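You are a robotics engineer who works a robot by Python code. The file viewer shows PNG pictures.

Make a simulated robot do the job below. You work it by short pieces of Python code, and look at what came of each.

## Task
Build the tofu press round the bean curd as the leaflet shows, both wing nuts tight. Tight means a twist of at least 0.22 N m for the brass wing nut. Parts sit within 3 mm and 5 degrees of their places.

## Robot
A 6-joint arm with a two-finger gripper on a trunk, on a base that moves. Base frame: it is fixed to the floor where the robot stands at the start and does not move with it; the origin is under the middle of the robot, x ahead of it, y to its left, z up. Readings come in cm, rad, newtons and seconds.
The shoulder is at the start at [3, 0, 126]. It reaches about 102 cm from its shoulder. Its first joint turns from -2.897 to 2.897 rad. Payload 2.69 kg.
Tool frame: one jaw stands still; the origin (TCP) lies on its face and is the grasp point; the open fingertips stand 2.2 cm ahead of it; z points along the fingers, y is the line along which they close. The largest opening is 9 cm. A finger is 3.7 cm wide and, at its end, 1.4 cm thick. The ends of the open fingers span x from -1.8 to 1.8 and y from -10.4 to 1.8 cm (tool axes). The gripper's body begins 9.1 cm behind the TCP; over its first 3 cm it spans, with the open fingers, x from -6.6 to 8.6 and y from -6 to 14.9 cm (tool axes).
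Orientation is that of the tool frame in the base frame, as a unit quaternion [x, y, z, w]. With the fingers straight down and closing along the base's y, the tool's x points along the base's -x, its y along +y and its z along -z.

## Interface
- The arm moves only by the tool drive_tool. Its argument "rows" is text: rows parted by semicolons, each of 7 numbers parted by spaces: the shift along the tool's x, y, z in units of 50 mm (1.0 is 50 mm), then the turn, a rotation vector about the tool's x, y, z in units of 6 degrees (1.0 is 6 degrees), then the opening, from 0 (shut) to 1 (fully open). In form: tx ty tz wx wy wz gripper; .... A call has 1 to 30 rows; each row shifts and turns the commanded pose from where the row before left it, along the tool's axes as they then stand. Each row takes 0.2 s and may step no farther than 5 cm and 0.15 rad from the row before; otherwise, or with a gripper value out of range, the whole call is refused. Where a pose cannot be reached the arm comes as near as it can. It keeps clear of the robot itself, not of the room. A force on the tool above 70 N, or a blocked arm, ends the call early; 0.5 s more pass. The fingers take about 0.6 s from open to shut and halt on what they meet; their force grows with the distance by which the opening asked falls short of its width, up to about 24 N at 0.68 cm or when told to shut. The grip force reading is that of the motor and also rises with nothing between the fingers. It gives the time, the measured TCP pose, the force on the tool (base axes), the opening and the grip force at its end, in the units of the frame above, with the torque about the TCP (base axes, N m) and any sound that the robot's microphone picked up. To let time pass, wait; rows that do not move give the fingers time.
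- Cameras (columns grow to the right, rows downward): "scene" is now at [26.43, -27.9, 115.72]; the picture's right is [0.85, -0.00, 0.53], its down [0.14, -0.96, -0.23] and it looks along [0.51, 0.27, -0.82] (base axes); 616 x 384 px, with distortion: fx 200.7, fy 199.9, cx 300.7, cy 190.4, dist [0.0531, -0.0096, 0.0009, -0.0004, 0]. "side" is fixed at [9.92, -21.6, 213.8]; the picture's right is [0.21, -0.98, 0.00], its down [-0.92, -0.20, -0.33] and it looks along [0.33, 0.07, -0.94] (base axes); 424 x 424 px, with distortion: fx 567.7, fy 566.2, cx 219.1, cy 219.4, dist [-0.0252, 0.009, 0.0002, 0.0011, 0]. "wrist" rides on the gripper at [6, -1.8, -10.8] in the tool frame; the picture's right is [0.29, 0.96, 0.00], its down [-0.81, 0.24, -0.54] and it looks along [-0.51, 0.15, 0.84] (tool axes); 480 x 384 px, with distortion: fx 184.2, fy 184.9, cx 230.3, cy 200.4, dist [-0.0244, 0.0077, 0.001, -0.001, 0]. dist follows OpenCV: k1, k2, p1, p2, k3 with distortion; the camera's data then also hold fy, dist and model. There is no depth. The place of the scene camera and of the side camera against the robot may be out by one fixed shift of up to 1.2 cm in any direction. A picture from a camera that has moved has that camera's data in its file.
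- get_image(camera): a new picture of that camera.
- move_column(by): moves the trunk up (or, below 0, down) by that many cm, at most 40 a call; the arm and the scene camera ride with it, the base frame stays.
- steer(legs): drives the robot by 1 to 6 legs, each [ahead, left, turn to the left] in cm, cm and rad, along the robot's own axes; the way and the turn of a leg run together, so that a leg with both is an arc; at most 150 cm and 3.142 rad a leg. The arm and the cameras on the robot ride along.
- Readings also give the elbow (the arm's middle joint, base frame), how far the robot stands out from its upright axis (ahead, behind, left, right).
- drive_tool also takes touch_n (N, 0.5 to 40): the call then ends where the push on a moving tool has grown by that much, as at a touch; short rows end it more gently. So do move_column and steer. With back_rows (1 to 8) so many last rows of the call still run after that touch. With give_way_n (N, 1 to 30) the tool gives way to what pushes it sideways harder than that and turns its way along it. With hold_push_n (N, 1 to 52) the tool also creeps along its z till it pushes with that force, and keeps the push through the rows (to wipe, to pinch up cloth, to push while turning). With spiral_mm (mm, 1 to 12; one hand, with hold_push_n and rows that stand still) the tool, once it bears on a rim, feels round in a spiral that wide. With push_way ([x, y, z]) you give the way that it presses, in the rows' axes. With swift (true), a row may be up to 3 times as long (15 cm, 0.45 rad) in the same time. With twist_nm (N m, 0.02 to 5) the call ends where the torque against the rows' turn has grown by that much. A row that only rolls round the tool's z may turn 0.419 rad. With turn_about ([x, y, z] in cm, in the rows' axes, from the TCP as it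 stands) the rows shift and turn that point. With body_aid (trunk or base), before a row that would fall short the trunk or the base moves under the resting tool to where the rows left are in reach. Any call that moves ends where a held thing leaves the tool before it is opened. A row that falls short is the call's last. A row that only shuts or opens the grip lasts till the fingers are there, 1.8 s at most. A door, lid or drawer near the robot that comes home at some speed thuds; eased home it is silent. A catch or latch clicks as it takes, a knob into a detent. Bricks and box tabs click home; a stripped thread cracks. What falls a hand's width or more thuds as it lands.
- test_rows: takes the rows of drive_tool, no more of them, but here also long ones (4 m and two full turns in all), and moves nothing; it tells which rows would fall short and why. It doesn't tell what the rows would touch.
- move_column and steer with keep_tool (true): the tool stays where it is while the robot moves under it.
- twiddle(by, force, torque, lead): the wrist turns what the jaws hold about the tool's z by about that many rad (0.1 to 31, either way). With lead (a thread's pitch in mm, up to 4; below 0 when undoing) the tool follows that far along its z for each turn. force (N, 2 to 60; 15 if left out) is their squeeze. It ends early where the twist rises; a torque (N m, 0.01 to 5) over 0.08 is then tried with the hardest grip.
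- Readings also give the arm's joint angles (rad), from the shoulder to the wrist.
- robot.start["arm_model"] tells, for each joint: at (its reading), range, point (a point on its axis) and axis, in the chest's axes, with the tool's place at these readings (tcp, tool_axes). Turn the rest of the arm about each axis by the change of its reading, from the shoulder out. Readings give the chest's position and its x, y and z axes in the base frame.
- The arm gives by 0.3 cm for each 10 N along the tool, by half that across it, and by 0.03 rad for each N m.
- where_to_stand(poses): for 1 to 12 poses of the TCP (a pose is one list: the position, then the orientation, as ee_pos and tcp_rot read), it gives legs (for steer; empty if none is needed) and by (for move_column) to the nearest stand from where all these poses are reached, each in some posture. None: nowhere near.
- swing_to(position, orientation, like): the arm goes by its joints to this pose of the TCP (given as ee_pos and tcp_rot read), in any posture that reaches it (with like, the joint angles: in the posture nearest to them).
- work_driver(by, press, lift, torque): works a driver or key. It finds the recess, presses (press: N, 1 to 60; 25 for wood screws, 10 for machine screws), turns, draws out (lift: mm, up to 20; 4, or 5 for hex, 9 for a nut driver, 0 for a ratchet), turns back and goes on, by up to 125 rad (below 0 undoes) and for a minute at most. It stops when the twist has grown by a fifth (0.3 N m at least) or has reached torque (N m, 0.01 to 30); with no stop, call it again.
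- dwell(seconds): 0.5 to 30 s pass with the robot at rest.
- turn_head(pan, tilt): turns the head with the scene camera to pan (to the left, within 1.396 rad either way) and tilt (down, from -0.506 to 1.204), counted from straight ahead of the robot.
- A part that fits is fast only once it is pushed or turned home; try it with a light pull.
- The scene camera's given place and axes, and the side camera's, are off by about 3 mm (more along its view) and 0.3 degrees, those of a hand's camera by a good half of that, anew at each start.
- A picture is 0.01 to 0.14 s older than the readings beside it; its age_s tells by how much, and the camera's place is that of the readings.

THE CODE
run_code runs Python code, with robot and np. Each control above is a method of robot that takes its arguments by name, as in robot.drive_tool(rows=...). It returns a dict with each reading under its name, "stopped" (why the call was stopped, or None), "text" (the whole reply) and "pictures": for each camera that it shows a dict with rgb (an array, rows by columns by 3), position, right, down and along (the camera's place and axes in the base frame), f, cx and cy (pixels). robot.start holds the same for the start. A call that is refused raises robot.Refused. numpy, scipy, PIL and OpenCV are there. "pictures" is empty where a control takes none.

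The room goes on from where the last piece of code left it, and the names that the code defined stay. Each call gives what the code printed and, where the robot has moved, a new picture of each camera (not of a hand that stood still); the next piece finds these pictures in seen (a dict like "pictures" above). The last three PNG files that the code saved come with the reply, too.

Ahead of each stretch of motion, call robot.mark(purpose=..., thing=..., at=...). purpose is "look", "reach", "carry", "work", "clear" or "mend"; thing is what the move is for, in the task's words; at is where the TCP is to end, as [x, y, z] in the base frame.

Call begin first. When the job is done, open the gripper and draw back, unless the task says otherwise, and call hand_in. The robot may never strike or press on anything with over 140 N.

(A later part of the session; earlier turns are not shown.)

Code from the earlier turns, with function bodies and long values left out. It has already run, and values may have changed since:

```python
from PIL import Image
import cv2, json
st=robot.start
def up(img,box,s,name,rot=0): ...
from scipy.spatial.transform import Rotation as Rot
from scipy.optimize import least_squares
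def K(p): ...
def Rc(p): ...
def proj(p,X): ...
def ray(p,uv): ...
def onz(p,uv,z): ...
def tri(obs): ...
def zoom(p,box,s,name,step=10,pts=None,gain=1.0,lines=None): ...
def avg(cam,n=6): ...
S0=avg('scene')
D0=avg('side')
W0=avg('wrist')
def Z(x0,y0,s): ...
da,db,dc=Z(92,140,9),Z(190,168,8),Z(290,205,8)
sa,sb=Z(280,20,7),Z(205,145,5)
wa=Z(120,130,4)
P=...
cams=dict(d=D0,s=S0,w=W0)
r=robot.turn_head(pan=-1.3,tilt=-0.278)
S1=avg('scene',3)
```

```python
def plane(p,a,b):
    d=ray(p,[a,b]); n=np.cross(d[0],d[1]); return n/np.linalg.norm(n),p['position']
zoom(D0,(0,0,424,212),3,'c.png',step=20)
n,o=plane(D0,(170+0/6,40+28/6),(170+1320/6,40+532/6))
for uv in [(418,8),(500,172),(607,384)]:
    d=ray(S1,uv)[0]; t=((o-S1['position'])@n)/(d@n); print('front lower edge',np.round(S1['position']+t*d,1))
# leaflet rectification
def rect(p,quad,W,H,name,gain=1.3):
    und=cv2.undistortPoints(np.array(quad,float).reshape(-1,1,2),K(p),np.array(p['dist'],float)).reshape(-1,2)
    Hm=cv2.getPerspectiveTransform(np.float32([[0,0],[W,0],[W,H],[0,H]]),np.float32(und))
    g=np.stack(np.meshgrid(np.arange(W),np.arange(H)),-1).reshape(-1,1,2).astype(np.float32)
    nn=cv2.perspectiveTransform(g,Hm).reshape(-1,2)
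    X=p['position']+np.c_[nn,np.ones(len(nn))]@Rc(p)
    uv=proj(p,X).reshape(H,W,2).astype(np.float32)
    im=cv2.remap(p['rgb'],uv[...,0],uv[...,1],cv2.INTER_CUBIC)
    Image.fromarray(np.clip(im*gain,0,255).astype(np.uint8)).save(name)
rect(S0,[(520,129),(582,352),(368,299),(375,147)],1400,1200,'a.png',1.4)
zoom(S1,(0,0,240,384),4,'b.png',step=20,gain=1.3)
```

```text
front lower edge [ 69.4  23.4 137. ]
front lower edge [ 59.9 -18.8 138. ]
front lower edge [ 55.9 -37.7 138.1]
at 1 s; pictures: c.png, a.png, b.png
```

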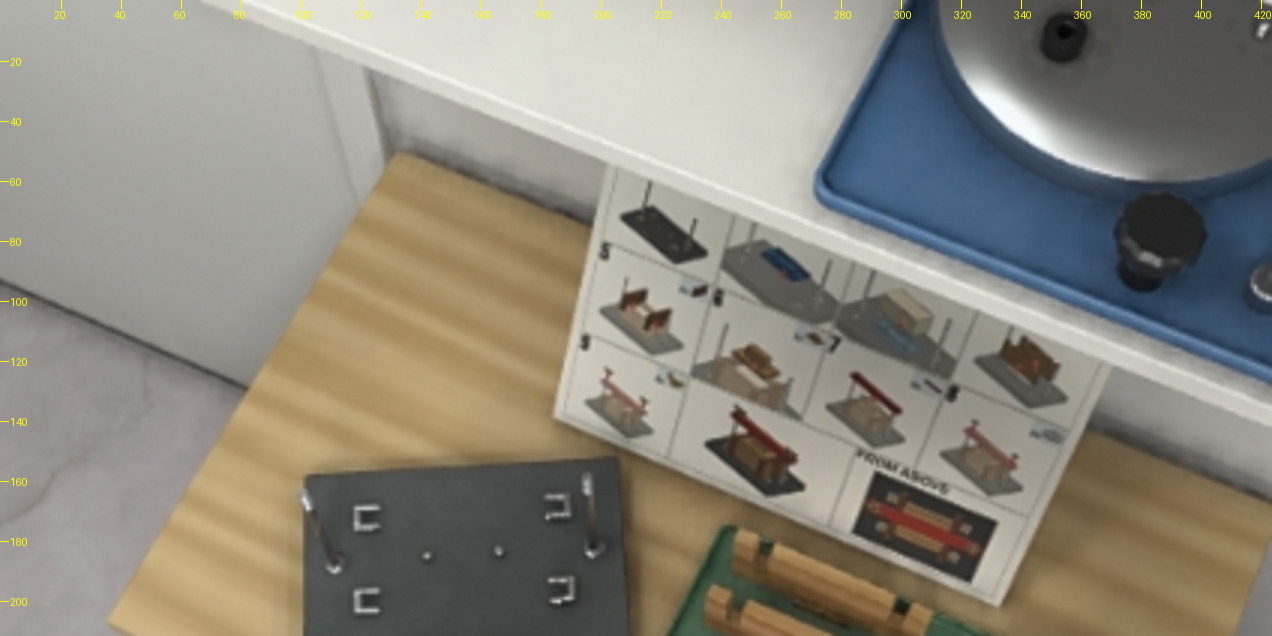

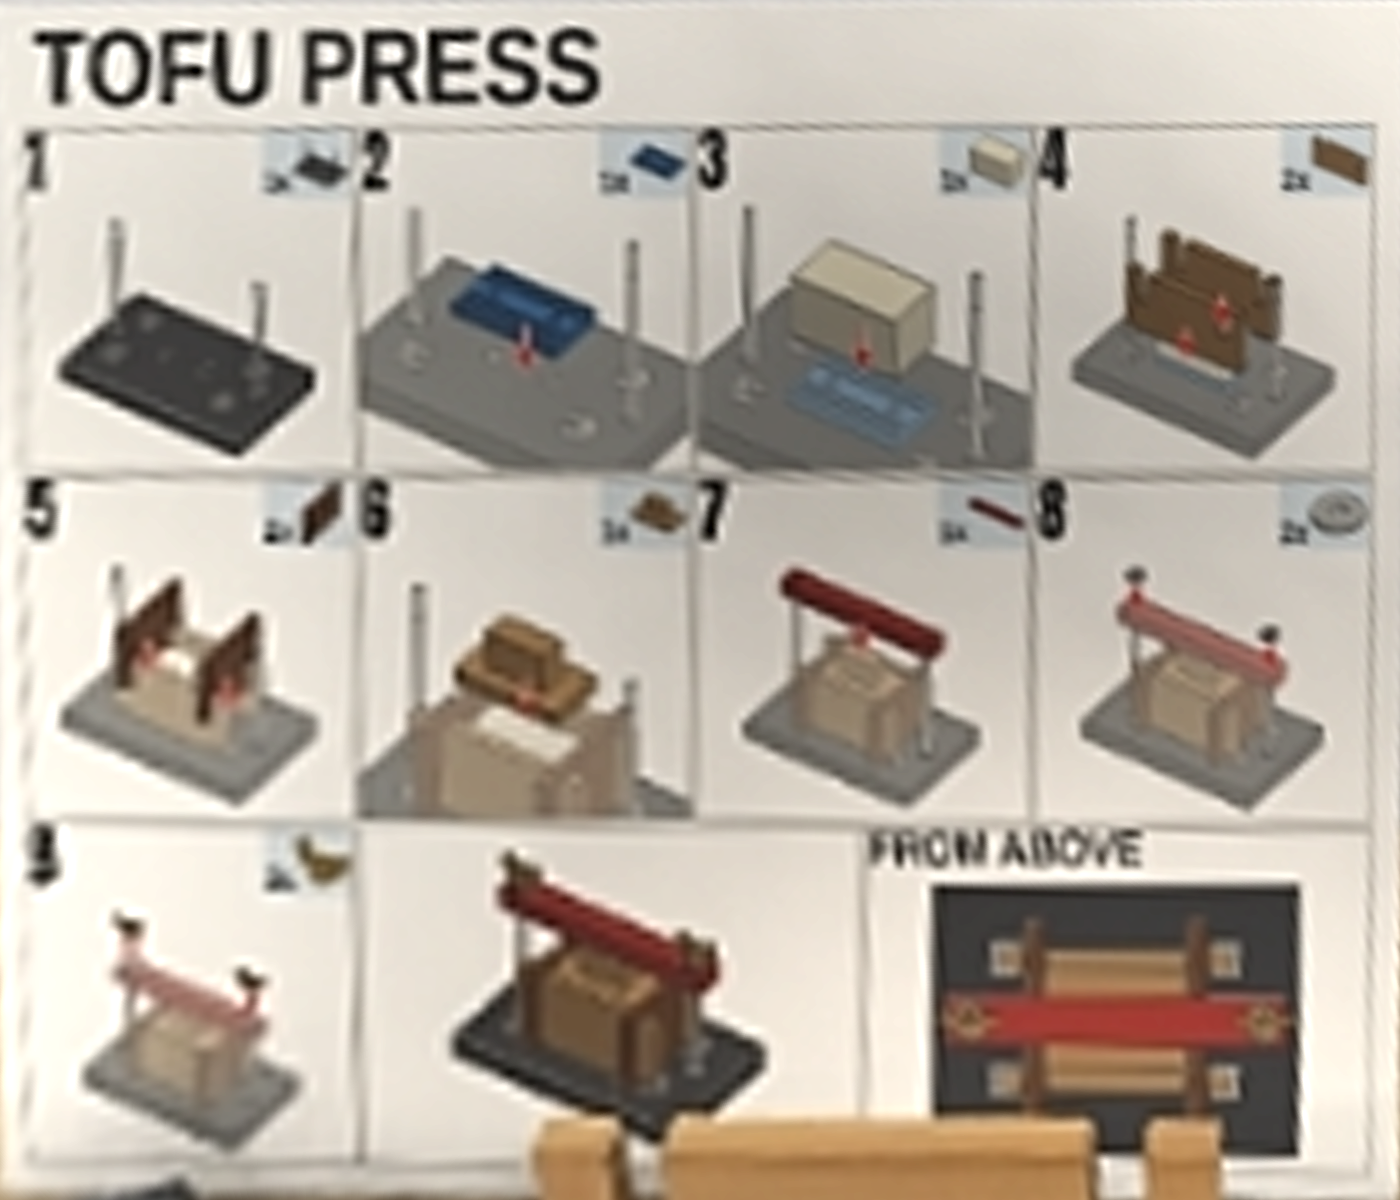

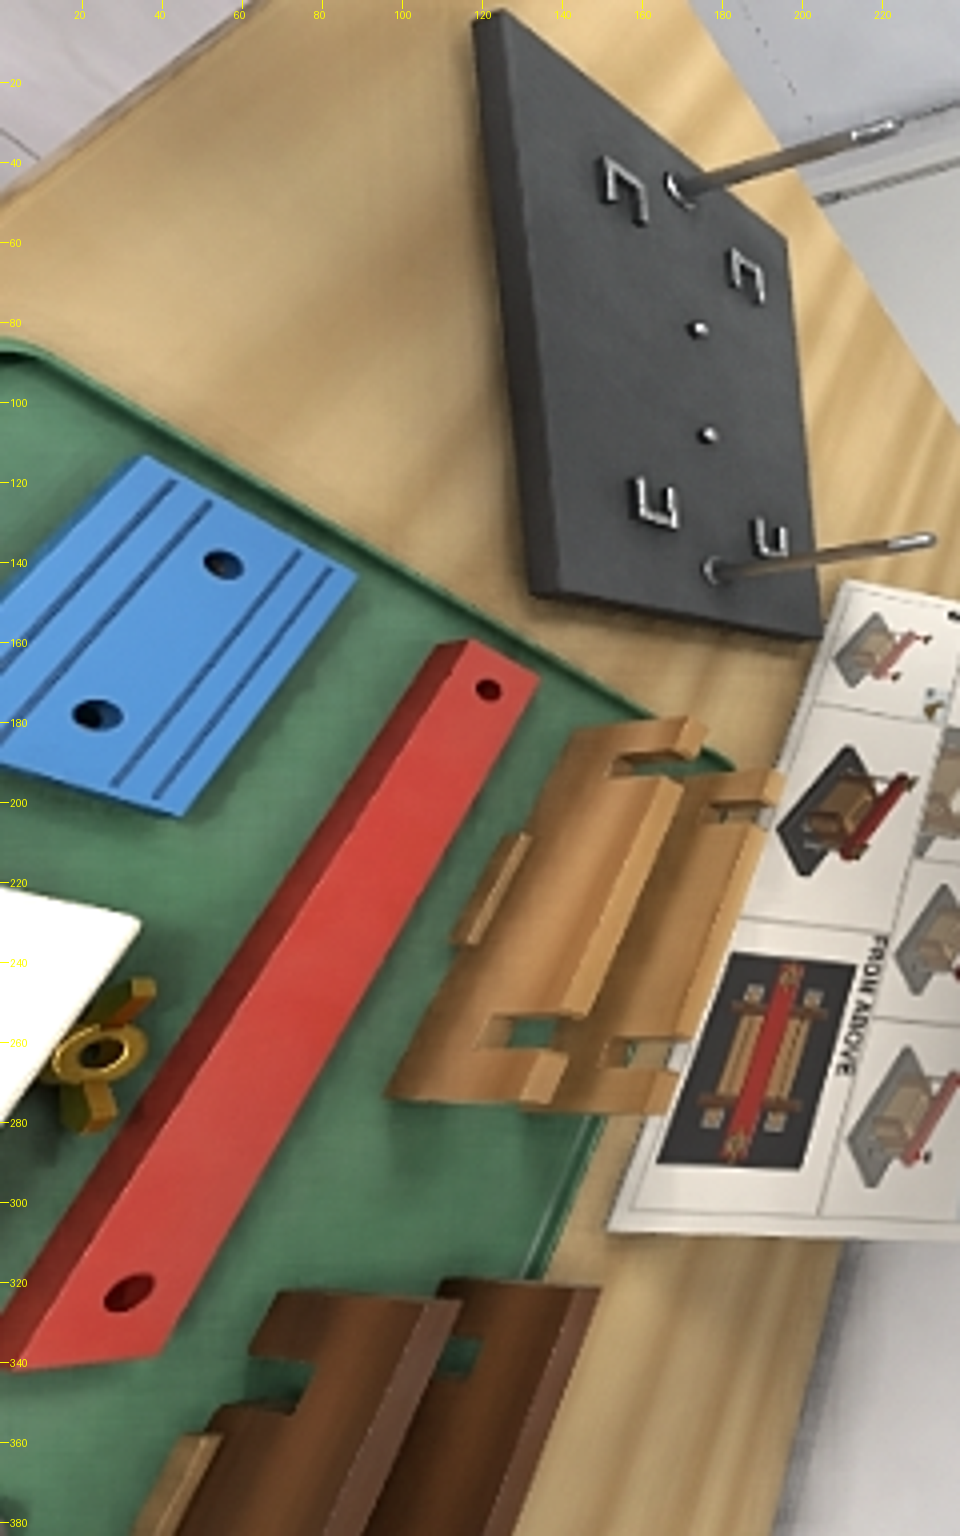

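```python
s1=Z(0,0,4)
for k,xy in dict(base_FL=(503,9),base_BL=(787,240),base_BR=(823,635),base_FR=(558,593),pinL=(699,329),pinR=(709,435),rodLtop=(898,125),rodRtop=(933,540),rodLbot=(682,188),rodRbot=(716,571),blueH1=(223,565),blueH2=(98,715),blue_c1=(145,455),blue_c2=(358,576),blue_c3=(183,817),redH1=(488,690),redH2=(129,1292),curd1=(143,920)).items():
    P[k]['s1']=s1(*xy)
P['nut1']=dict(d=db(740,766),s1=s1(98,1052))
cams['s1']=S1
def corr(p,dt,dr,shift=np.zeros(3)):
    # dt, dr in the camera's own axes
    R=Rc(p); q=dict(p); q['position']=p['position']+dt@R+shift
    R2=Rot.from_rotvec(dr).as_matrix().T@R
    q['right'],q['down'],q['along']=R2; return q
def mk(x):
    sh=x[18:21]
    return dict(s=corr(S0,x[0:3],x[3:6],sh),s1=corr(S1,x[0:3],x[3:6],sh),d=corr(D0,x[6:9],x[9:12],sh),w=corr(W0,x[12:15],x[15:18]))
names=list(P)
X0=np.array([tri([(cams[c],uv) for c,uv in P[k].items()])[0] for k in names])
sig=np.r_[.25,.25,.45,[.004]*3,.25,.25,.45,[.004]*3,.15,.15,.25,[.0025]*3,[.6]*3]
same=[['base_FL','base_BL','base_BR','base_FR'],['pinL','pinR'],['rodLtop','rodRtop'],['blueH1','blueH2','blue_c1','blue_c2','blue_c3','blue_c4'],['redH1','redH2'],['curd1','curd2','curd3','curd4'],['wash1','wash2'],['fol1','fol2','fol3','fol4'],['folh1','folh2','folh3','folh4'],['nut1','nut2']]
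def res(v,pr=False):
    x=v[:21];X=v[21:].reshape(-1,3);C=mk(x);r=[x/sig]
    for i,k in enumerate(names):
        e=[(proj(C[c],X[i])[0]-uv) for c,uv in P[k].items()]
        if pr: print(f"{k:9s}",np.round(X[i],2),list(P[k]),np.round(np.concatenate(e),1))
        r+= [a/.35 for a in e]
    for g in same:
        z=X[[names.index(k) for k in g],2]; r.append((z-z.mean())/.03)
    for a,b in(('rodLtop','rodLbot'),('rodRtop','rodRbot')): r.append((X[names.index(a),:2]-X[names.index(b),:2])/.05)
    return np.concatenate(r)
sol=least_squares(res,np.r_[np.zeros(21),X0.ravel()],loss='soft_l1')
res(sol.x,True); print(np.round(sol.x[:21],4)); print(sol.cost)
```

```text
base_FL   [48.31 16.7  82.66] ['d', 's', 'w', 's1'] [ 0.1  0.1 -0.2 -0.1  0.  -0.1  0.2  0. ]
base_BL   [64.37 21.36 82.66] ['d', 's', 'w', 's1'] [-0.  -0.1 -0.   0.2 -0.1  0.  -0.1 -0.2]
base_BR   [71.74 -4.19 82.66] ['d', 's', 's1'] [-0.6  0.1  0.1  0.  -0.1  0.6]
base_FR   [55.58 -9.11 82.66] ['d', 's', 's1'] [-0.   0.4  0.5  0.8  0.1 -0.4]
pinL      [59.18  9.1  83.3 ] ['d', 's', 'w', 's1'] [ 0.1 -0.2 -0.1  0.   0.1 -0.  -0.  -0. ]
pinR      [60.82  3.37 83.3 ] ['d', 's', 'w', 's1'] [-0.   0.   0.1  0.1  0.1  0.  -0.  -0. ]
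rodLtop   [56.94 16.46 96.96] ['d', 's', 'w', 's1'] [-0.2  0.2  0.3 -0.2 -0.2  0.  -0.5  0.1]
rodRtop   [62.89 -4.2  96.96] ['d', 's', 's1'] [ 0.1  0.3  0.1 -0.  -0.  -0.1]
rodLbot   [56.93 16.46 83.13] ['d', 's', 'w', 's1'] [ 0.1 -0.5 -0.1 -0.1  0.2  0.2 -0.4  0.3]
rodRbot   [62.87 -4.2  83.14] ['d', 's', 's1'] [-0.3 -0.2 -0.4  0.   0.2  0.4]
blueH1    [ 45.86 -13.07  82.23] ['d', 's', 'w', 's1'] [ 0.  -0.2 -0.1  0.1 -0.1 -0.5  0.  -0.1]
blueH2    [ 44.55 -18.91  82.22] ['d', 's', 's1'] [ 0.2 -0.1  0.1 -0.1 -0.1 -0. ]
blue_c1   [ 43.53 -10.45  82.22] ['d', 's', 'w', 's1'] [ 0.  -0.1  0.3  0.   0.2  0.3 -0.2  0. ]
blue_c2   [ 49.14 -11.73  82.23] ['d', 's', 's1'] [-0.1  0.1 -0.2  0.1  0.1 -0. ]
blue_c3   [ 46.94 -21.6   82.22] ['d', 's', 's1'] [ 0.2 -0.   0.1 -0.2 -0.   0. ]
blue_c4   [ 41.2  -20.38  82.22] ['d', 's'] [-0.   0.1  0.1  0. ]
redH1     [ 53.92 -14.64  82.57] ['d', 's', 's1'] [ 0.1  0.1 -0.2  0.1  0.1 -0.1]
redH2     [ 49.17 -35.62  82.57] ['d', 's', 'w', 's1'] [ 0.1  0.   0.  -0.2  0.1 -0.   0.   0.1]
curd1     [ 45.58 -25.05  85.27] ['d', 's', 's1'] [ 0.3  0.4 -0.1  0.2  0.1 -0.3]
curd2     [ 43.55 -34.37  85.27] ['d', 's'] [-0.1 -0.1 -0.   0.1]
curd3     [ 38.5  -33.24  85.27] ['d', 's'] [ 0.4  0.1  0.  -0.2]
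curd4     [ 40.52 -23.85  85.27] ['d', 's'] [ 0.3 -0.2 -0.2 -0.2]
wash1     [ 47.53 -41.6   81.63] ['d', 's', 'w'] [ 0.1  0.1  0.1 -0.1  0.1 -0.2]
wash2     [ 46.24 -47.42  81.63] ['d', 'w', 's'] [ 0.1 -0.   0.1  0.1 -0.1  0. ]
nut2      [ 35.78 -46.03  81.77] ['d', 'w'] [ 0.1 -0.   0.1 -0. ]
fol1      [ 45.46 -37.56  81.86] ['d', 's'] [-0.   0.3  0.2 -0. ]
fol2      [ 44.19 -43.26  81.87] ['d', 's', 'w'] [-0.  -0.1 -0.  -0.2 -0.5 -0.3]
fol3      [ 34.13 -40.99  81.86] ['d', 's', 'w'] [-0.3  0.1 -0.1  0.  -0.2  0.4]
fol4      [ 35.45 -35.28  81.86] ['d', 's'] [-0.4  0.4  0.2  0.1]
folh1     [ 43.03 -38.81  84.46] ['d', 's'] [-0.3 -0.2 -0.1  0.2]
folh2     [ 42.54 -41.22  84.46] ['d', 's'] [ 0.1  0.4  0.2 -0.1]
folh3     [ 36.79 -39.99  84.46] ['d', 's'] [ 0.2 -0.4 -0.2 -0.1]
folh4     [ 37.33 -37.55  84.46] ['d', 's'] [-0.5 -0.5 -0.1  0.2]
nut1      [ 47.18 -28.76  81.77] ['d', 's1'] [-0.1  0.   0.   0. ]
[-4.560e-02 -2.154e-01 -4.790e-02 -2.000e-03  5.000e-04 -1.300e-03
  8.340e-02  1.746e-01 -1.337e-01 -3.000e-03  1.000e-03 -1.600e-03
 -2.020e-02  4.400e-03  4.080e-02  2.000e-04  6.000e-04  9.000e-04
 -2.989e-01  2.795e-01  1.647e-01]
28.71653278291773
at 1 s; pictures: none, as the robot has not moved
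```

```python
CAL=sol.x[:21].copy(); PX={k:sol.x[21:].reshape(-1,3)[i] for i,k in enumerate(names)}
def cS(p): return corr(p,CAL[0:3],CAL[3:6],CAL[18:21])
def cD(p): return corr(p,CAL[6:9],CAL[9:12],CAL[18:21])
def cW(p): return corr(p,CAL[12:15],CAL[15:18])
def Rth(th):
    t=np.radians(th); return np.array([[-np.sin(t),np.cos(t),0],[np.cos(t),np.sin(t),0],[0,0,-1.]]).T
def hd(th): t=np.radians(th); return np.array([np.cos(t),np.sin(t),0.])
EZ=np.array([0,0,1.])
last=r
def pose(r=None):
    r=r or last; return np.array(r['ee_pos'],float),Rot.from_quat(r['tcp_rot']).as_matrix()
def yaw(R): return np.degrees(np.arctan2(R[1,1],R[0,1]))
def torows(poses,p0,R0):
    out=[]
    for p,R,g in poses:
        s=R0.T@(p-p0)/5; w=np.degrees(Rot.from_matrix(R0.T@R).as_rotvec())/6
        out.append(' '.join(f'{x:.5f}' for x in [*s,*w])+f' {min(1,max(0,g/9)):.4f}'); p0,R0=p,R
    return '; '.join(out)
def test(wps):
    p0,R0=pose(); t=robot.test_rows(rows=torows([(np.array(p,float),Rth(th),g) for p,th,g in wps],p0,R0)); return t['text']
A=hd(-12.7);B=hd(77.3)
print('direct',test([([42.4,-15.4,95],167.3,7.5)]))
print('via',test([([42,-42,100],120,7.5),([44,-25,96],167.3,7.5),([42.4,-15.4,83.2],167.3,7.5)]))
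print('curd',test([([42,-42,100],120,7.5),([39.4,-28.6,96],167.3,7.5),([39.4,-28.6,85.5],167.3,7.5)]))
print('curd2',test([([42,-42,100],60,7.5),([44.6,-29.7,96],-12.7,7.5),([44.6,-29.7,85.5],-12.7,7.5)]))
print('nut2',test([([36,-46,100],90,7.5),([36,-46,83],90,7.5)]))
print('dark',test([([42,-42,100],120,7.5),([57,-46,100],167.3,7.5),([57,-46,88],167.3,7.5)]))
zoom(D0,(240,290,424,424),6,'a.png',gain=1.2)
zoom(W0,(0,90,340,384),3.5,'b.png',step=20,gain=1.3)
```

```text
direct every row is in reach
via every row is in reach
curd every row is in reach
curd2 every row is in reach
nut2 every row is in reach
dark every row is in reach
at 1 s; pictures: scene, wrist, side, a.png, b.png
```

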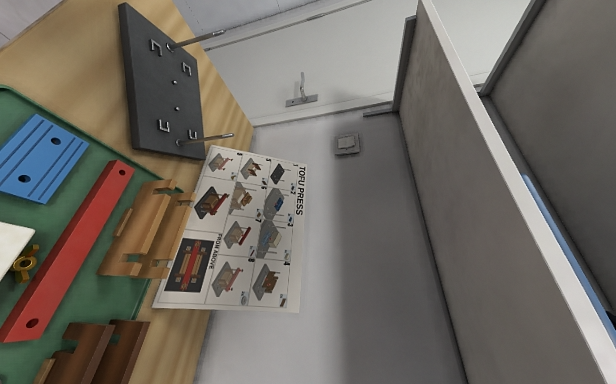

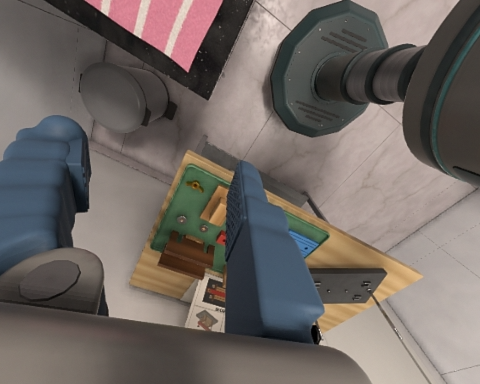

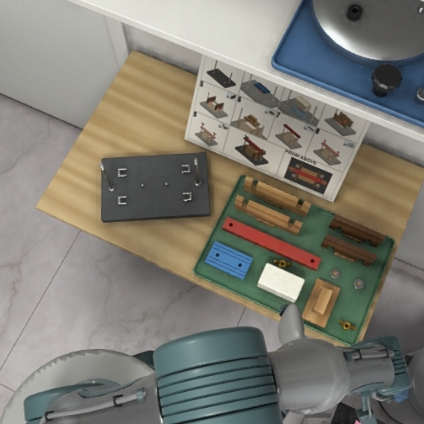

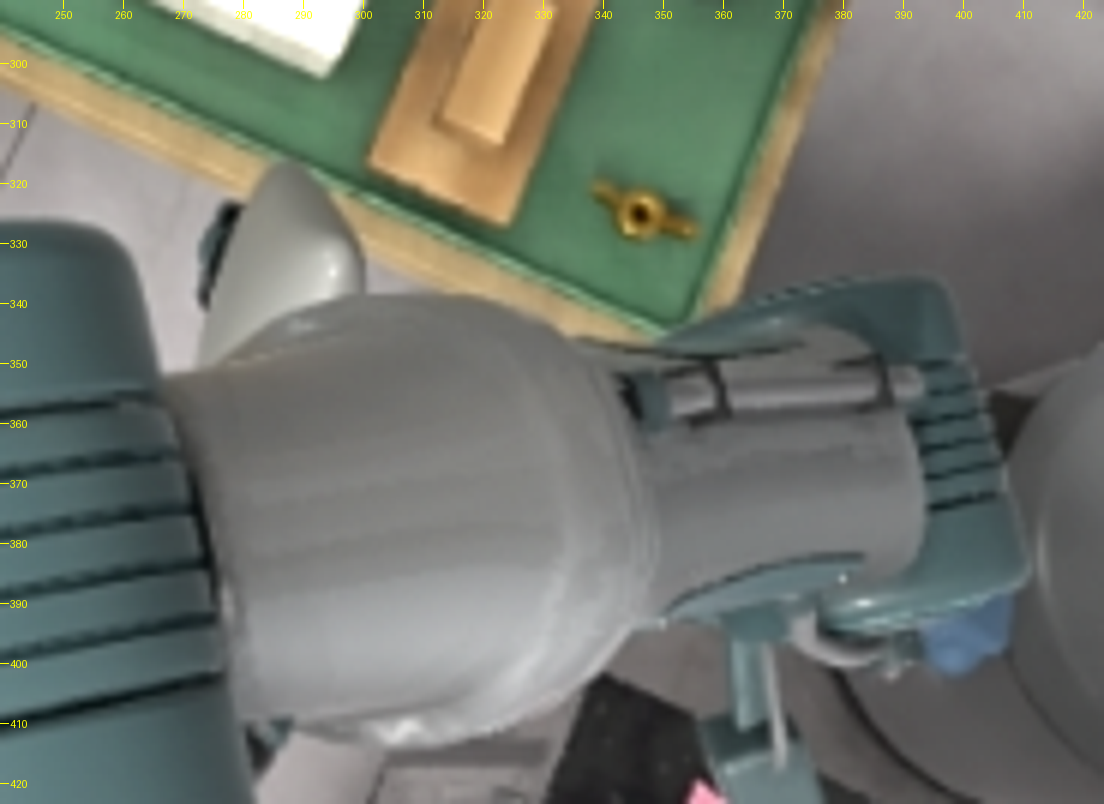

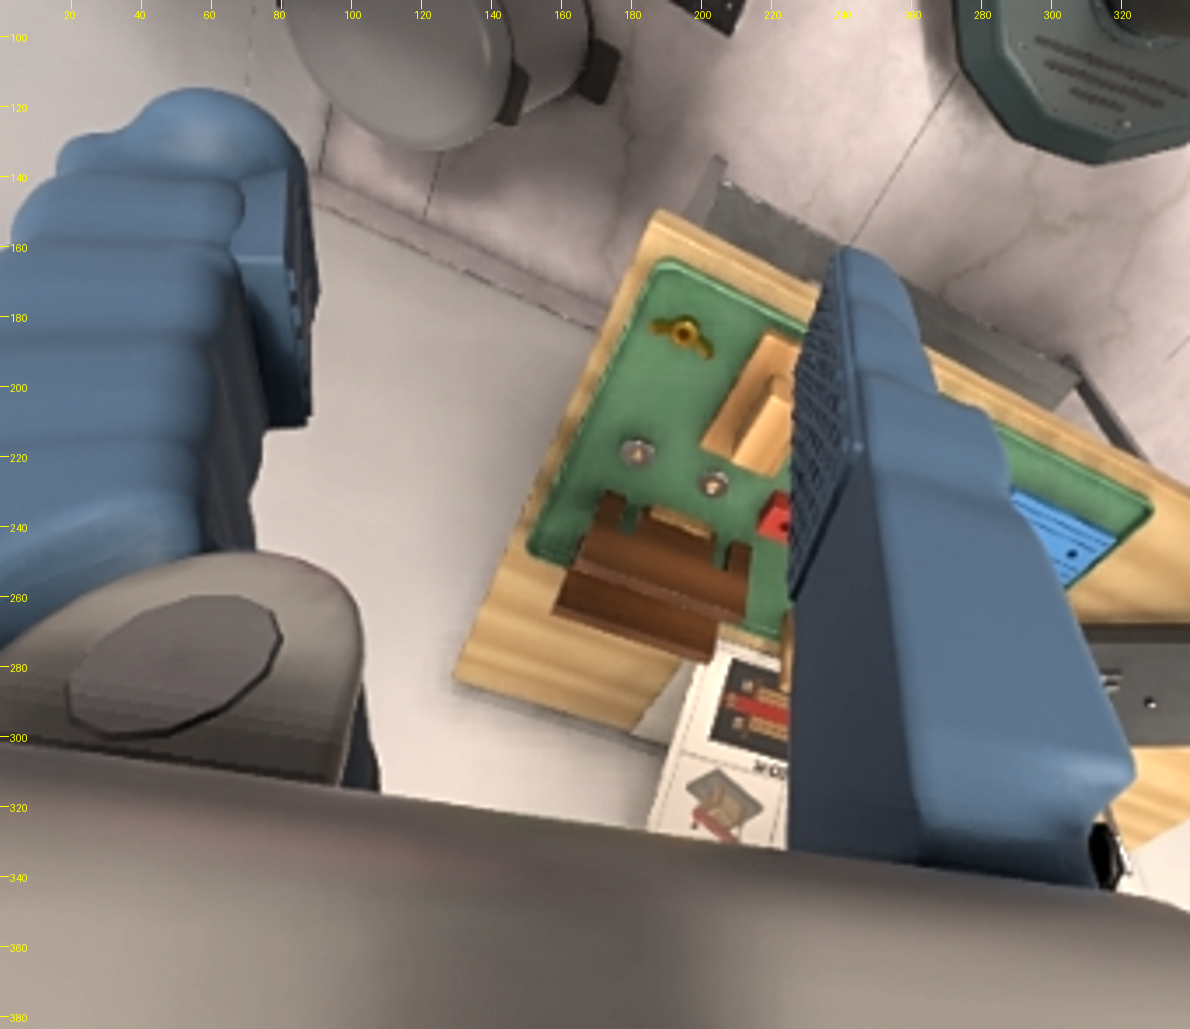

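```python
print(test([([30,-28,105],90,9)]))
print(test([([24,-30,105],90,9)]))
print(test([([22,-40,107],90,9),([22,-38,107],90,9),([22,-36,107],90,9),([22,-34,107],90,9),([22,-32,107],90,9),([22,-30,107],90,9),([22,-26,107],90,9)]))
# finger shape in tool frame
p0,R0=pose(st)
def totool(p,r):
    p0,R0=pose(r); q=dict(p); q['position']=R0.T@(p['position']-p0)
    for k in('right','down','along'): q[k]=R0.T@p[k]
    return q
WT=totool(W0,st); print(WT['position'],WT['right'],WT['down'],WT['along'])
def onplane(p,uv,n,c):
    d=ray(p,uv); n=np.array(n,float); t=(c-p['position']@n)/(d@n); return p['position']+d*t[:,None]
wb=Z(0,90,3.5)
for nm,xy in dict(tip=(842,247),padTopNear=(858,447),back1=(918,335),back2=(935,392),back3=(990,410),back4=(1010,485),back5=(1135,770),root=(915,770),mtip=(200,88),mpad0=(290,170),mpad1=(285,258),mpad2=(305,427),mpad3=(265,428),mjoint=(175,665),mb1=(57,160),mb2=(12,235)).items():
    print(nm,[np.round(onplane(WT,wb(*xy),[1,0,0],x)[0],2) for x in (0,1.0,1.85)])
```

```text
every row is in reach
every row is in reach
every row is in reach
[  6.25774653  -1.98898671 -10.87552023] [0.28951361 0.95712047 0.00280675] [-0.8070388   0.24566292 -0.53714051] [-0.51477874  0.153253    0.84358953]
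tip [array([0.  , 0.93, 7.74]), array([1.  , 0.46, 4.77]), array([1.85, 0.06, 2.24])]
padTopNear [array([ 0.  ,  0.78, -2.08]), array([ 1.  ,  0.34, -3.49]), array([ 1.85, -0.04, -4.68])]
back1 [array([0.  , 2.67, 3.06]), array([1.  , 1.93, 0.83]), array([ 1.85,  1.29, -1.06])]
back2 [array([0.  , 2.66, 0.51]), array([ 1.  ,  1.92, -1.31]), array([ 1.85,  1.29, -2.86])]
back3 [array([0.  , 3.9 , 0.36]), array([ 1.  ,  2.96, -1.43]), array([ 1.85,  2.16, -2.96])]
back4 [array([ 0.  ,  3.66, -2.1 ]), array([ 1.  ,  2.75, -3.5 ]), array([ 1.85,  1.99, -4.69])]
back5 [array([ 0.  ,  3.86, -7.  ]), array([ 1.  ,  2.93, -7.62]), array([ 1.85,  2.13, -8.15])]
root [array([ 0.  ,  1.05, -7.4 ]), array([ 1.  ,  0.57, -7.96]), array([ 1.85,  0.15, -8.43])]
mtip [array([  0.  , -15.4 ,   5.82]), array([  1.  , -13.26,   3.15]), array([  1.85, -11.44,   0.88])]
mpad0 [array([  0.  , -11.36,   2.66]), array([ 1.  , -9.86,  0.5 ]), array([ 1.85, -8.59, -1.34])]
mpad1 [array([ 0.  , -9.26, -0.74]), array([ 1.  , -8.09, -2.36]), array([ 1.85, -7.11, -3.74])]
mpad2 [array([ 0.  , -6.62, -4.48]), array([ 1.  , -5.88, -5.5 ]), array([ 1.85, -5.25, -6.37])]
mpad3 [array([ 0.  , -6.98, -4.64]), array([ 1.  , -6.18, -5.64]), array([ 1.85, -5.5 , -6.48])]
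mjoint [array([ 0.  , -5.75, -7.57]), array([ 1.  , -5.15, -8.1 ]), array([ 1.85, -4.64, -8.55])]
mb1 [array([  0.  , -13.79,   0.54]), array([  1.  , -11.9 ,  -1.28]), array([  1.85, -10.3 ,  -2.83])]
mb2 [array([  0.  , -12.14,  -1.98]), array([  1.  , -10.52,  -3.4 ]), array([ 1.85, -9.14, -4.61])]
at 1 s; pictures: scene, wrist, side
```

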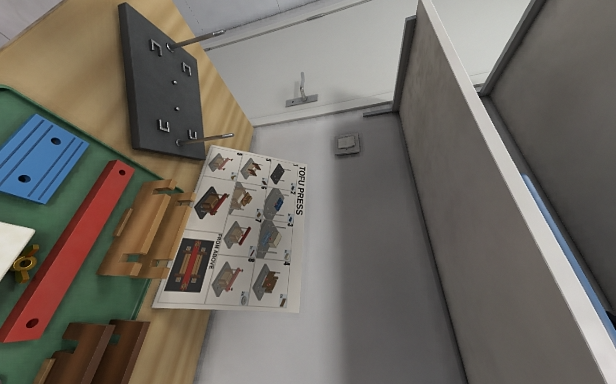

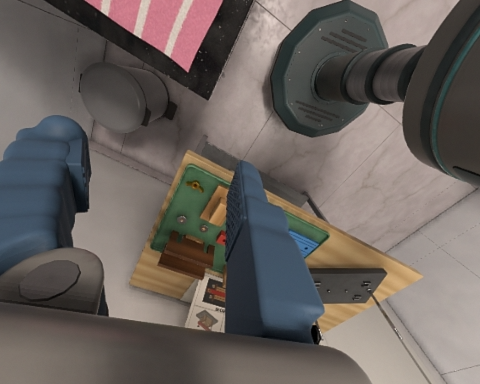

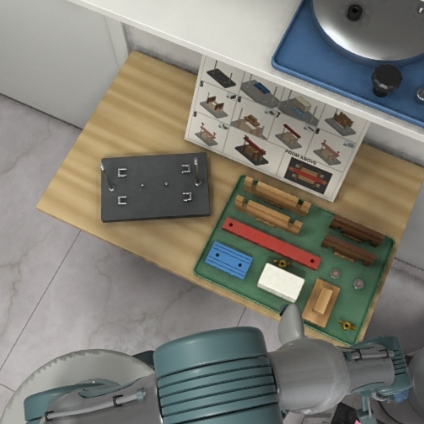

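```python
robot.mark(purpose="look",thing="fingertips and parts",at=[21.65,-42.02,107.15])
last=robot.turn_head(pan=0.0,tilt=0.3)
print(last['text'])
S2=avg('scene',3)
for p in (S0,S1,S2):
    q=totool(p,last); print(np.round(q['position'],2),np.round(q['along'],3),np.round(q['right'],3))
```

```text
t: 3.4
ee_pos: [21.66, -42.03, 107.12]
tcp_rot: [0.001, 1.0, 0.002, -0.001]
force: [-0.5, -1.0, 0.8]
ft_torque: [-0.01, 0.03, -0.03]
grip_width: 9.0
finger_force: 0.1
joint angles: [1.155, 0.473, 0.0, 2.091, -0.002, 0.578, -1.154]
elbow: [11.85, -20.06, 160.15]
trunk travel left (down, up): [-32.9, 21.1]
robot x, y, heading: [-0.08, 0.03, 0.002]
stands out: [27.2, 27.0, 27.0, 52.8]
chest position: [0.01, -0.3, 125.92]
chest axes: [[1.0, 0.0, -0.0014], [0.0, 1.0, 0.0022], [0.0014, -0.0022, 1.0]]
head pan, tilt: [-0.002, 0.302]
scene noise 1.0822595806329445
[-4.72 14.17 -8.55] [-0.51   0.272  0.816] [-0.847  0.003 -0.531]
[ -8.69  14.17 -13.82] [-0.926  0.275  0.258] [-0.268  0.002 -0.963]
[ 0.08  8.3  -5.8 ] [-0.002 -0.299  0.954] [-1.     0.002 -0.001]
at 3 s; pictures: scene, wrist, side
```

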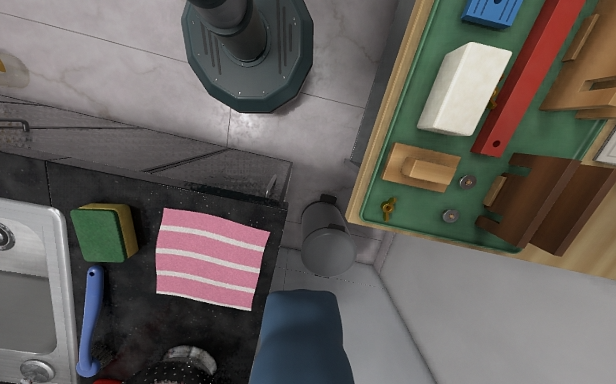

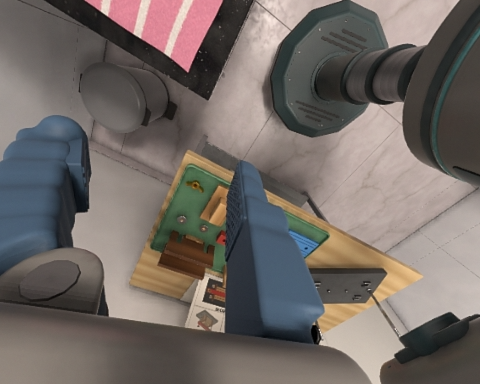

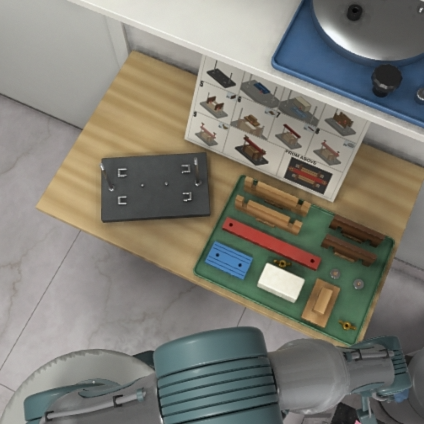

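```python
def RR(th,ax=0,ay=0): return Rth(th)@Rot.from_rotvec(np.radians([ax,ay,0])).as_matrix()
def unR(R,near):
    f=lambda v:Rot.from_matrix(RR(*v).T@R).as_rotvec()
    y=yaw(R); y+=360*round((near-y)/360)
    return least_squares(f,[y,0,0]).x
G=9.0; TH=90.; CMD=None; LOG=[]
def W(p,th,g,rad=3,ax=0,ay=0): return (np.r_[np.array(p,float),th,ax,ay,g],rad)
def plan(start,wps,v=3.5,w=7.5,acc=3,dec=3):
    pts=[start]+[a for a,_ in wps]; rad=[0]+[b for _,b in wps]
    def ln(d): return max(np.linalg.norm(d[:3])/v,np.linalg.norm(d[3:6])/w,1e-6)
    dense=[pts[0]]
    for i in range(1,len(pts)-1):
        a,b,c=pts[i-1],pts[i],pts[i+1]
        fa=min(.5 if i>1 else .9,rad[i]/max(np.linalg.norm((b-a)[:3]),1e-6)); fc=min(.5 if i<len(pts)-2 else .9,rad[i]/max(np.linalg.norm((c-b)[:3]),1e-6))
        s,e=b+(a-b)*fa,b+(c-b)*fc
        dense+=[(1-t)**2*s+2*t*(1-t)*b+t*t*e for t in np.linspace(0,1,15)]
    dense.append(pts[-1]); dense=np.array(dense)
    L=np.r_[0,np.cumsum([ln(d) for d in np.diff(dense,axis=0)])]
    n=1
    while True:
        k=np.arange(n); sp=np.minimum(1,np.minimum((k+1)/(acc+.5),(n-k)/(dec+.5)))
        if sp.sum()>=L[-1]: break
        n+=1
    s=np.cumsum(sp)/sp.sum()*L[-1]
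    return np.array([[np.interp(x,L,dense[:,j]) for j in range(7)] for x in s])
def state(use_cmd=False):
    p,R=CMD if (use_cmd and CMD is not None) else pose()
    return np.r_[p,unR(R,TH),G],p,R
def show(r):
    p,R=pose(r); print('t',r['t'],'pos',p,'ori',np.round(unR(R,TH),2),'F',r['force'],'T',r['ft_torque'],'w',r['grip_width'],'ff',r['finger_force'],'stopped',r['stopped'],'q',r['joint angles'])
    known=('t:','ee_pos','tcp_rot','force:','ft_torque','grip_width','finger_force','joint angles','elbow','trunk travel','robot x','stands out','chest','head pan')
    for l in r['text'].split('\n'):
        if not l.startswith(known): print('  >',l)
def go(wps,v=3.5,w=7.5,acc=3,dec=3,use_cmd=False,still=0,**kw):
    global last,G,TH,CMD
    s,p0,R0=state(use_cmd)
    tr=plan(s,wps,v,w,acc,dec)
    tr=np.vstack([tr]+[tr[-1:]]*still)
    assert len(tr)<=30,len(tr)
    poses=[(x[:3],RR(*x[3:6]),x[6]) for x in tr]
    last=robot.drive_tool(rows=torows(poses,p0,R0),**kw)
    G=tr[-1][6]; TH=tr[-1][3]; CMD=poses[-1][:2] if not last['stopped'] else None
    print(len(tr),'rows; aim',np.round(tr[-1],2)); show(last); LOG.append(last); return last
def snap(n=3):
    o={}
    for c in('scene','wrist','side'):
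        ps=[robot.get_image(camera=c)['pictures'][c] for i in range(n*(2 if c=='wrist' else 1))]
        p=dict(ps[-1]); p['rgb']=np.mean([q['rgb'].astype(float) for q in ps],0).round().astype(np.uint8); o[c]=p
    o['r']=last; return o
blueC=np.array([45.2,-15.99,82.22])
tgt=blueC-A*3.2; tgt[2]=91
robot.mark(purpose="reach",thing="blue drain plate",at=[*map(float,tgt[:2]),83.0])
go([W(tgt,167.3,7.2)])
V1=snap()
for c in('scene','wrist'):
    q=totool(V1[c],last); print(c,np.round(q['position'],2),np.round(q['along'],3),np.round(q['right'],3))
zoom(V1['wrist'],(0,0,480,384),2.8,'a.png',step=20,gain=1.2)
zoom(V1['scene'],(0,0,616,384),2.3,'b.png',step=20,gain=1.2)
```

```text
14 rows; aim [ 42.08 -15.29  91.   167.3    0.     0.     7.2 ]
t 7.4 pos [ 41.79 -15.21  91.09] ori [ 1.675e+02 -1.300e-01  3.400e-01] F [0.6, -0.7, -0.2] T [-0.02, 0.03, 0.0] w 7.17 ff 0.0 stopped None q [0.37, 0.798, 0.0, 2.192, -0.033, 0.15, -1.691]
  > joints allow a turn about the tool's z of: [4.712, -1.396]
scene [-0.03  8.3  -5.83] [-0.002 -0.298  0.955] [-1.     0.001 -0.002]
wrist [  6.1   -1.69 -10.73] [-0.514  0.155  0.844] [0.29  0.957 0.   ]
at 7 s; pictures: scene, wrist, side, a.png, b.png
```

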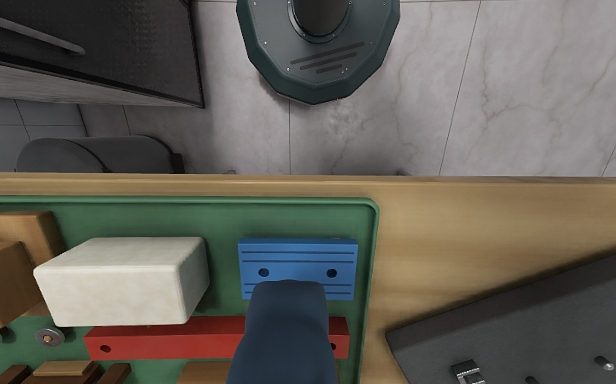

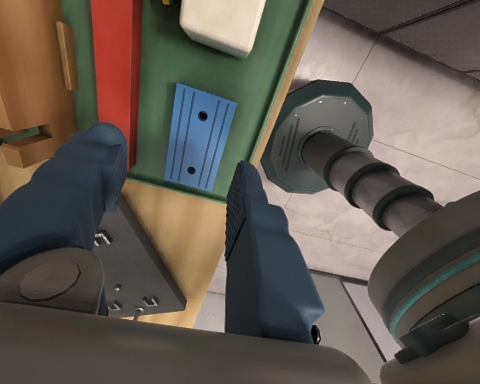

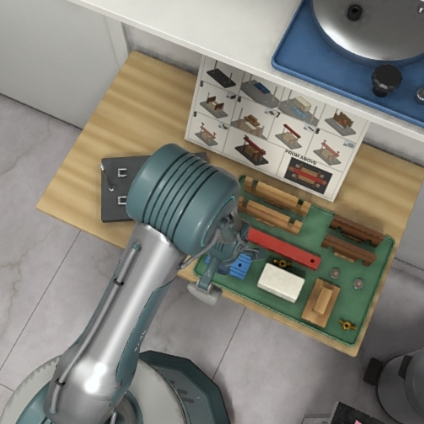

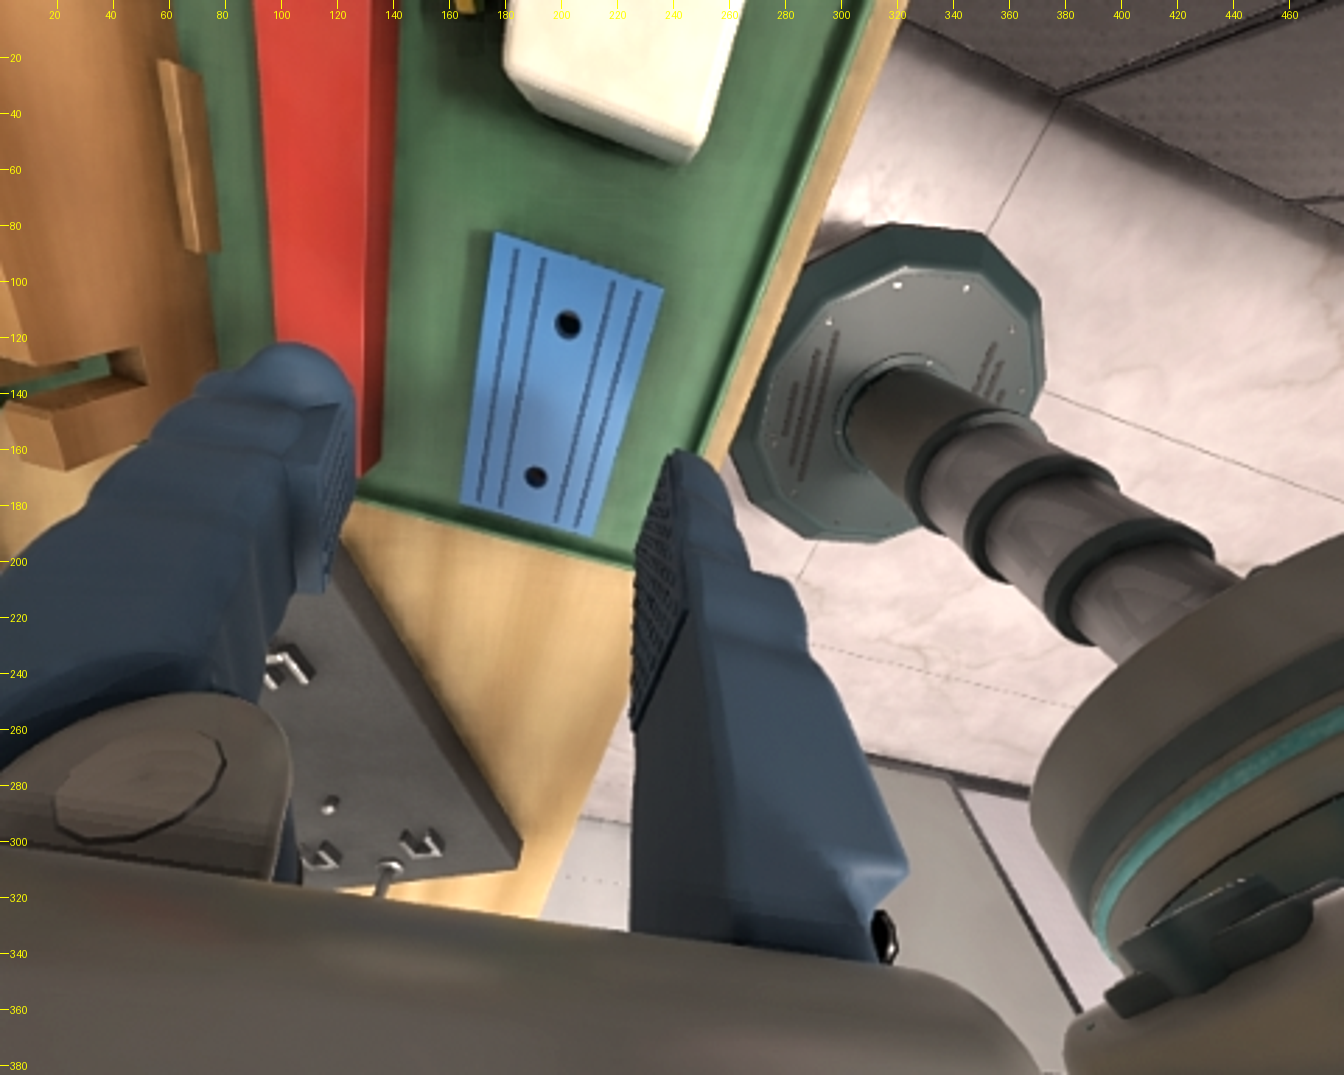

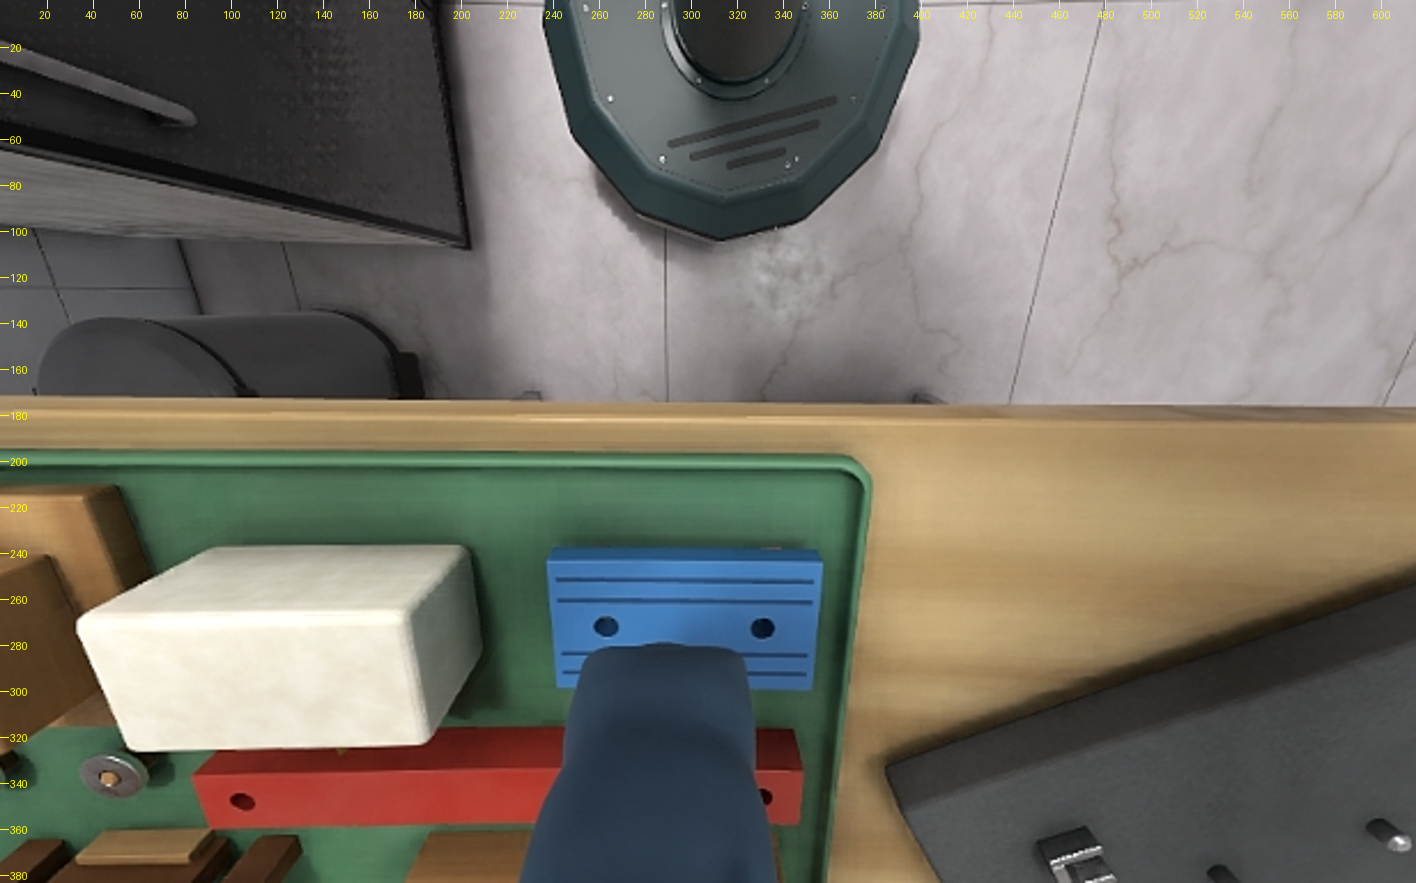

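```python
zoom(V1['scene'],(225,225,375,365),8,'a.png',gain=1.3)
zoom(V1['wrist'],(80,70,260,200),7,'b.png',gain=1.2)
zoom(V1['wrist'],(80,185,230,330),7,'c.png',gain=1.4)
for i in range(2):
    g=robot.get_image(camera='wrist'); print(g.keys(), g['pictures']['wrist']['position'])
print(seen['wrist']['position'],seen['scene']['position'],V1['scene']['position'],last['text'])
```

```text
dict_keys(['stopped', 'text', 'taken', 'pictures']) [ 42.16 -21.47 101.85]
dict_keys(['stopped', 'text', 'taken', 'pictures']) [ 42.16 -21.47 101.85]
[ 42.16 -21.47 101.85] [ 33.71 -13.35  96.94] [ 33.71 -13.35  96.94] t: 7.4
ee_pos: [41.79, -15.21, 91.09]
tcp_rot: [-0.626, 0.78, -0.001, -0.003]
force: [0.6, -0.7, -0.2]
ft_torque: [-0.02, 0.03, 0.0]
grip_width: 7.17
finger_force: 0.0
joint angles: [0.37, 0.798, 0.0, 2.192, -0.033, 0.15, -1.691]
elbow: [32.76, -11.48, 151.7]
joints allow a turn about the tool's z of: [4.712, -1.396]
trunk travel left (down, up): [-32.9, 21.1]
robot x, y, heading: [-0.08, 0.03, 0.002]
stands out: [51.0, 27.0, 27.0, 27.0]
chest position: [0.44, -0.19, 126.01]
chest axes: [[1.0, 0.0, -0.0029], [0.0, 1.0, 0.001], [0.0029, -0.001, 1.0]]
head pan, tilt: [-0.002, 0.302]
at 7 s; pictures: a.png, b.png, c.png
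```

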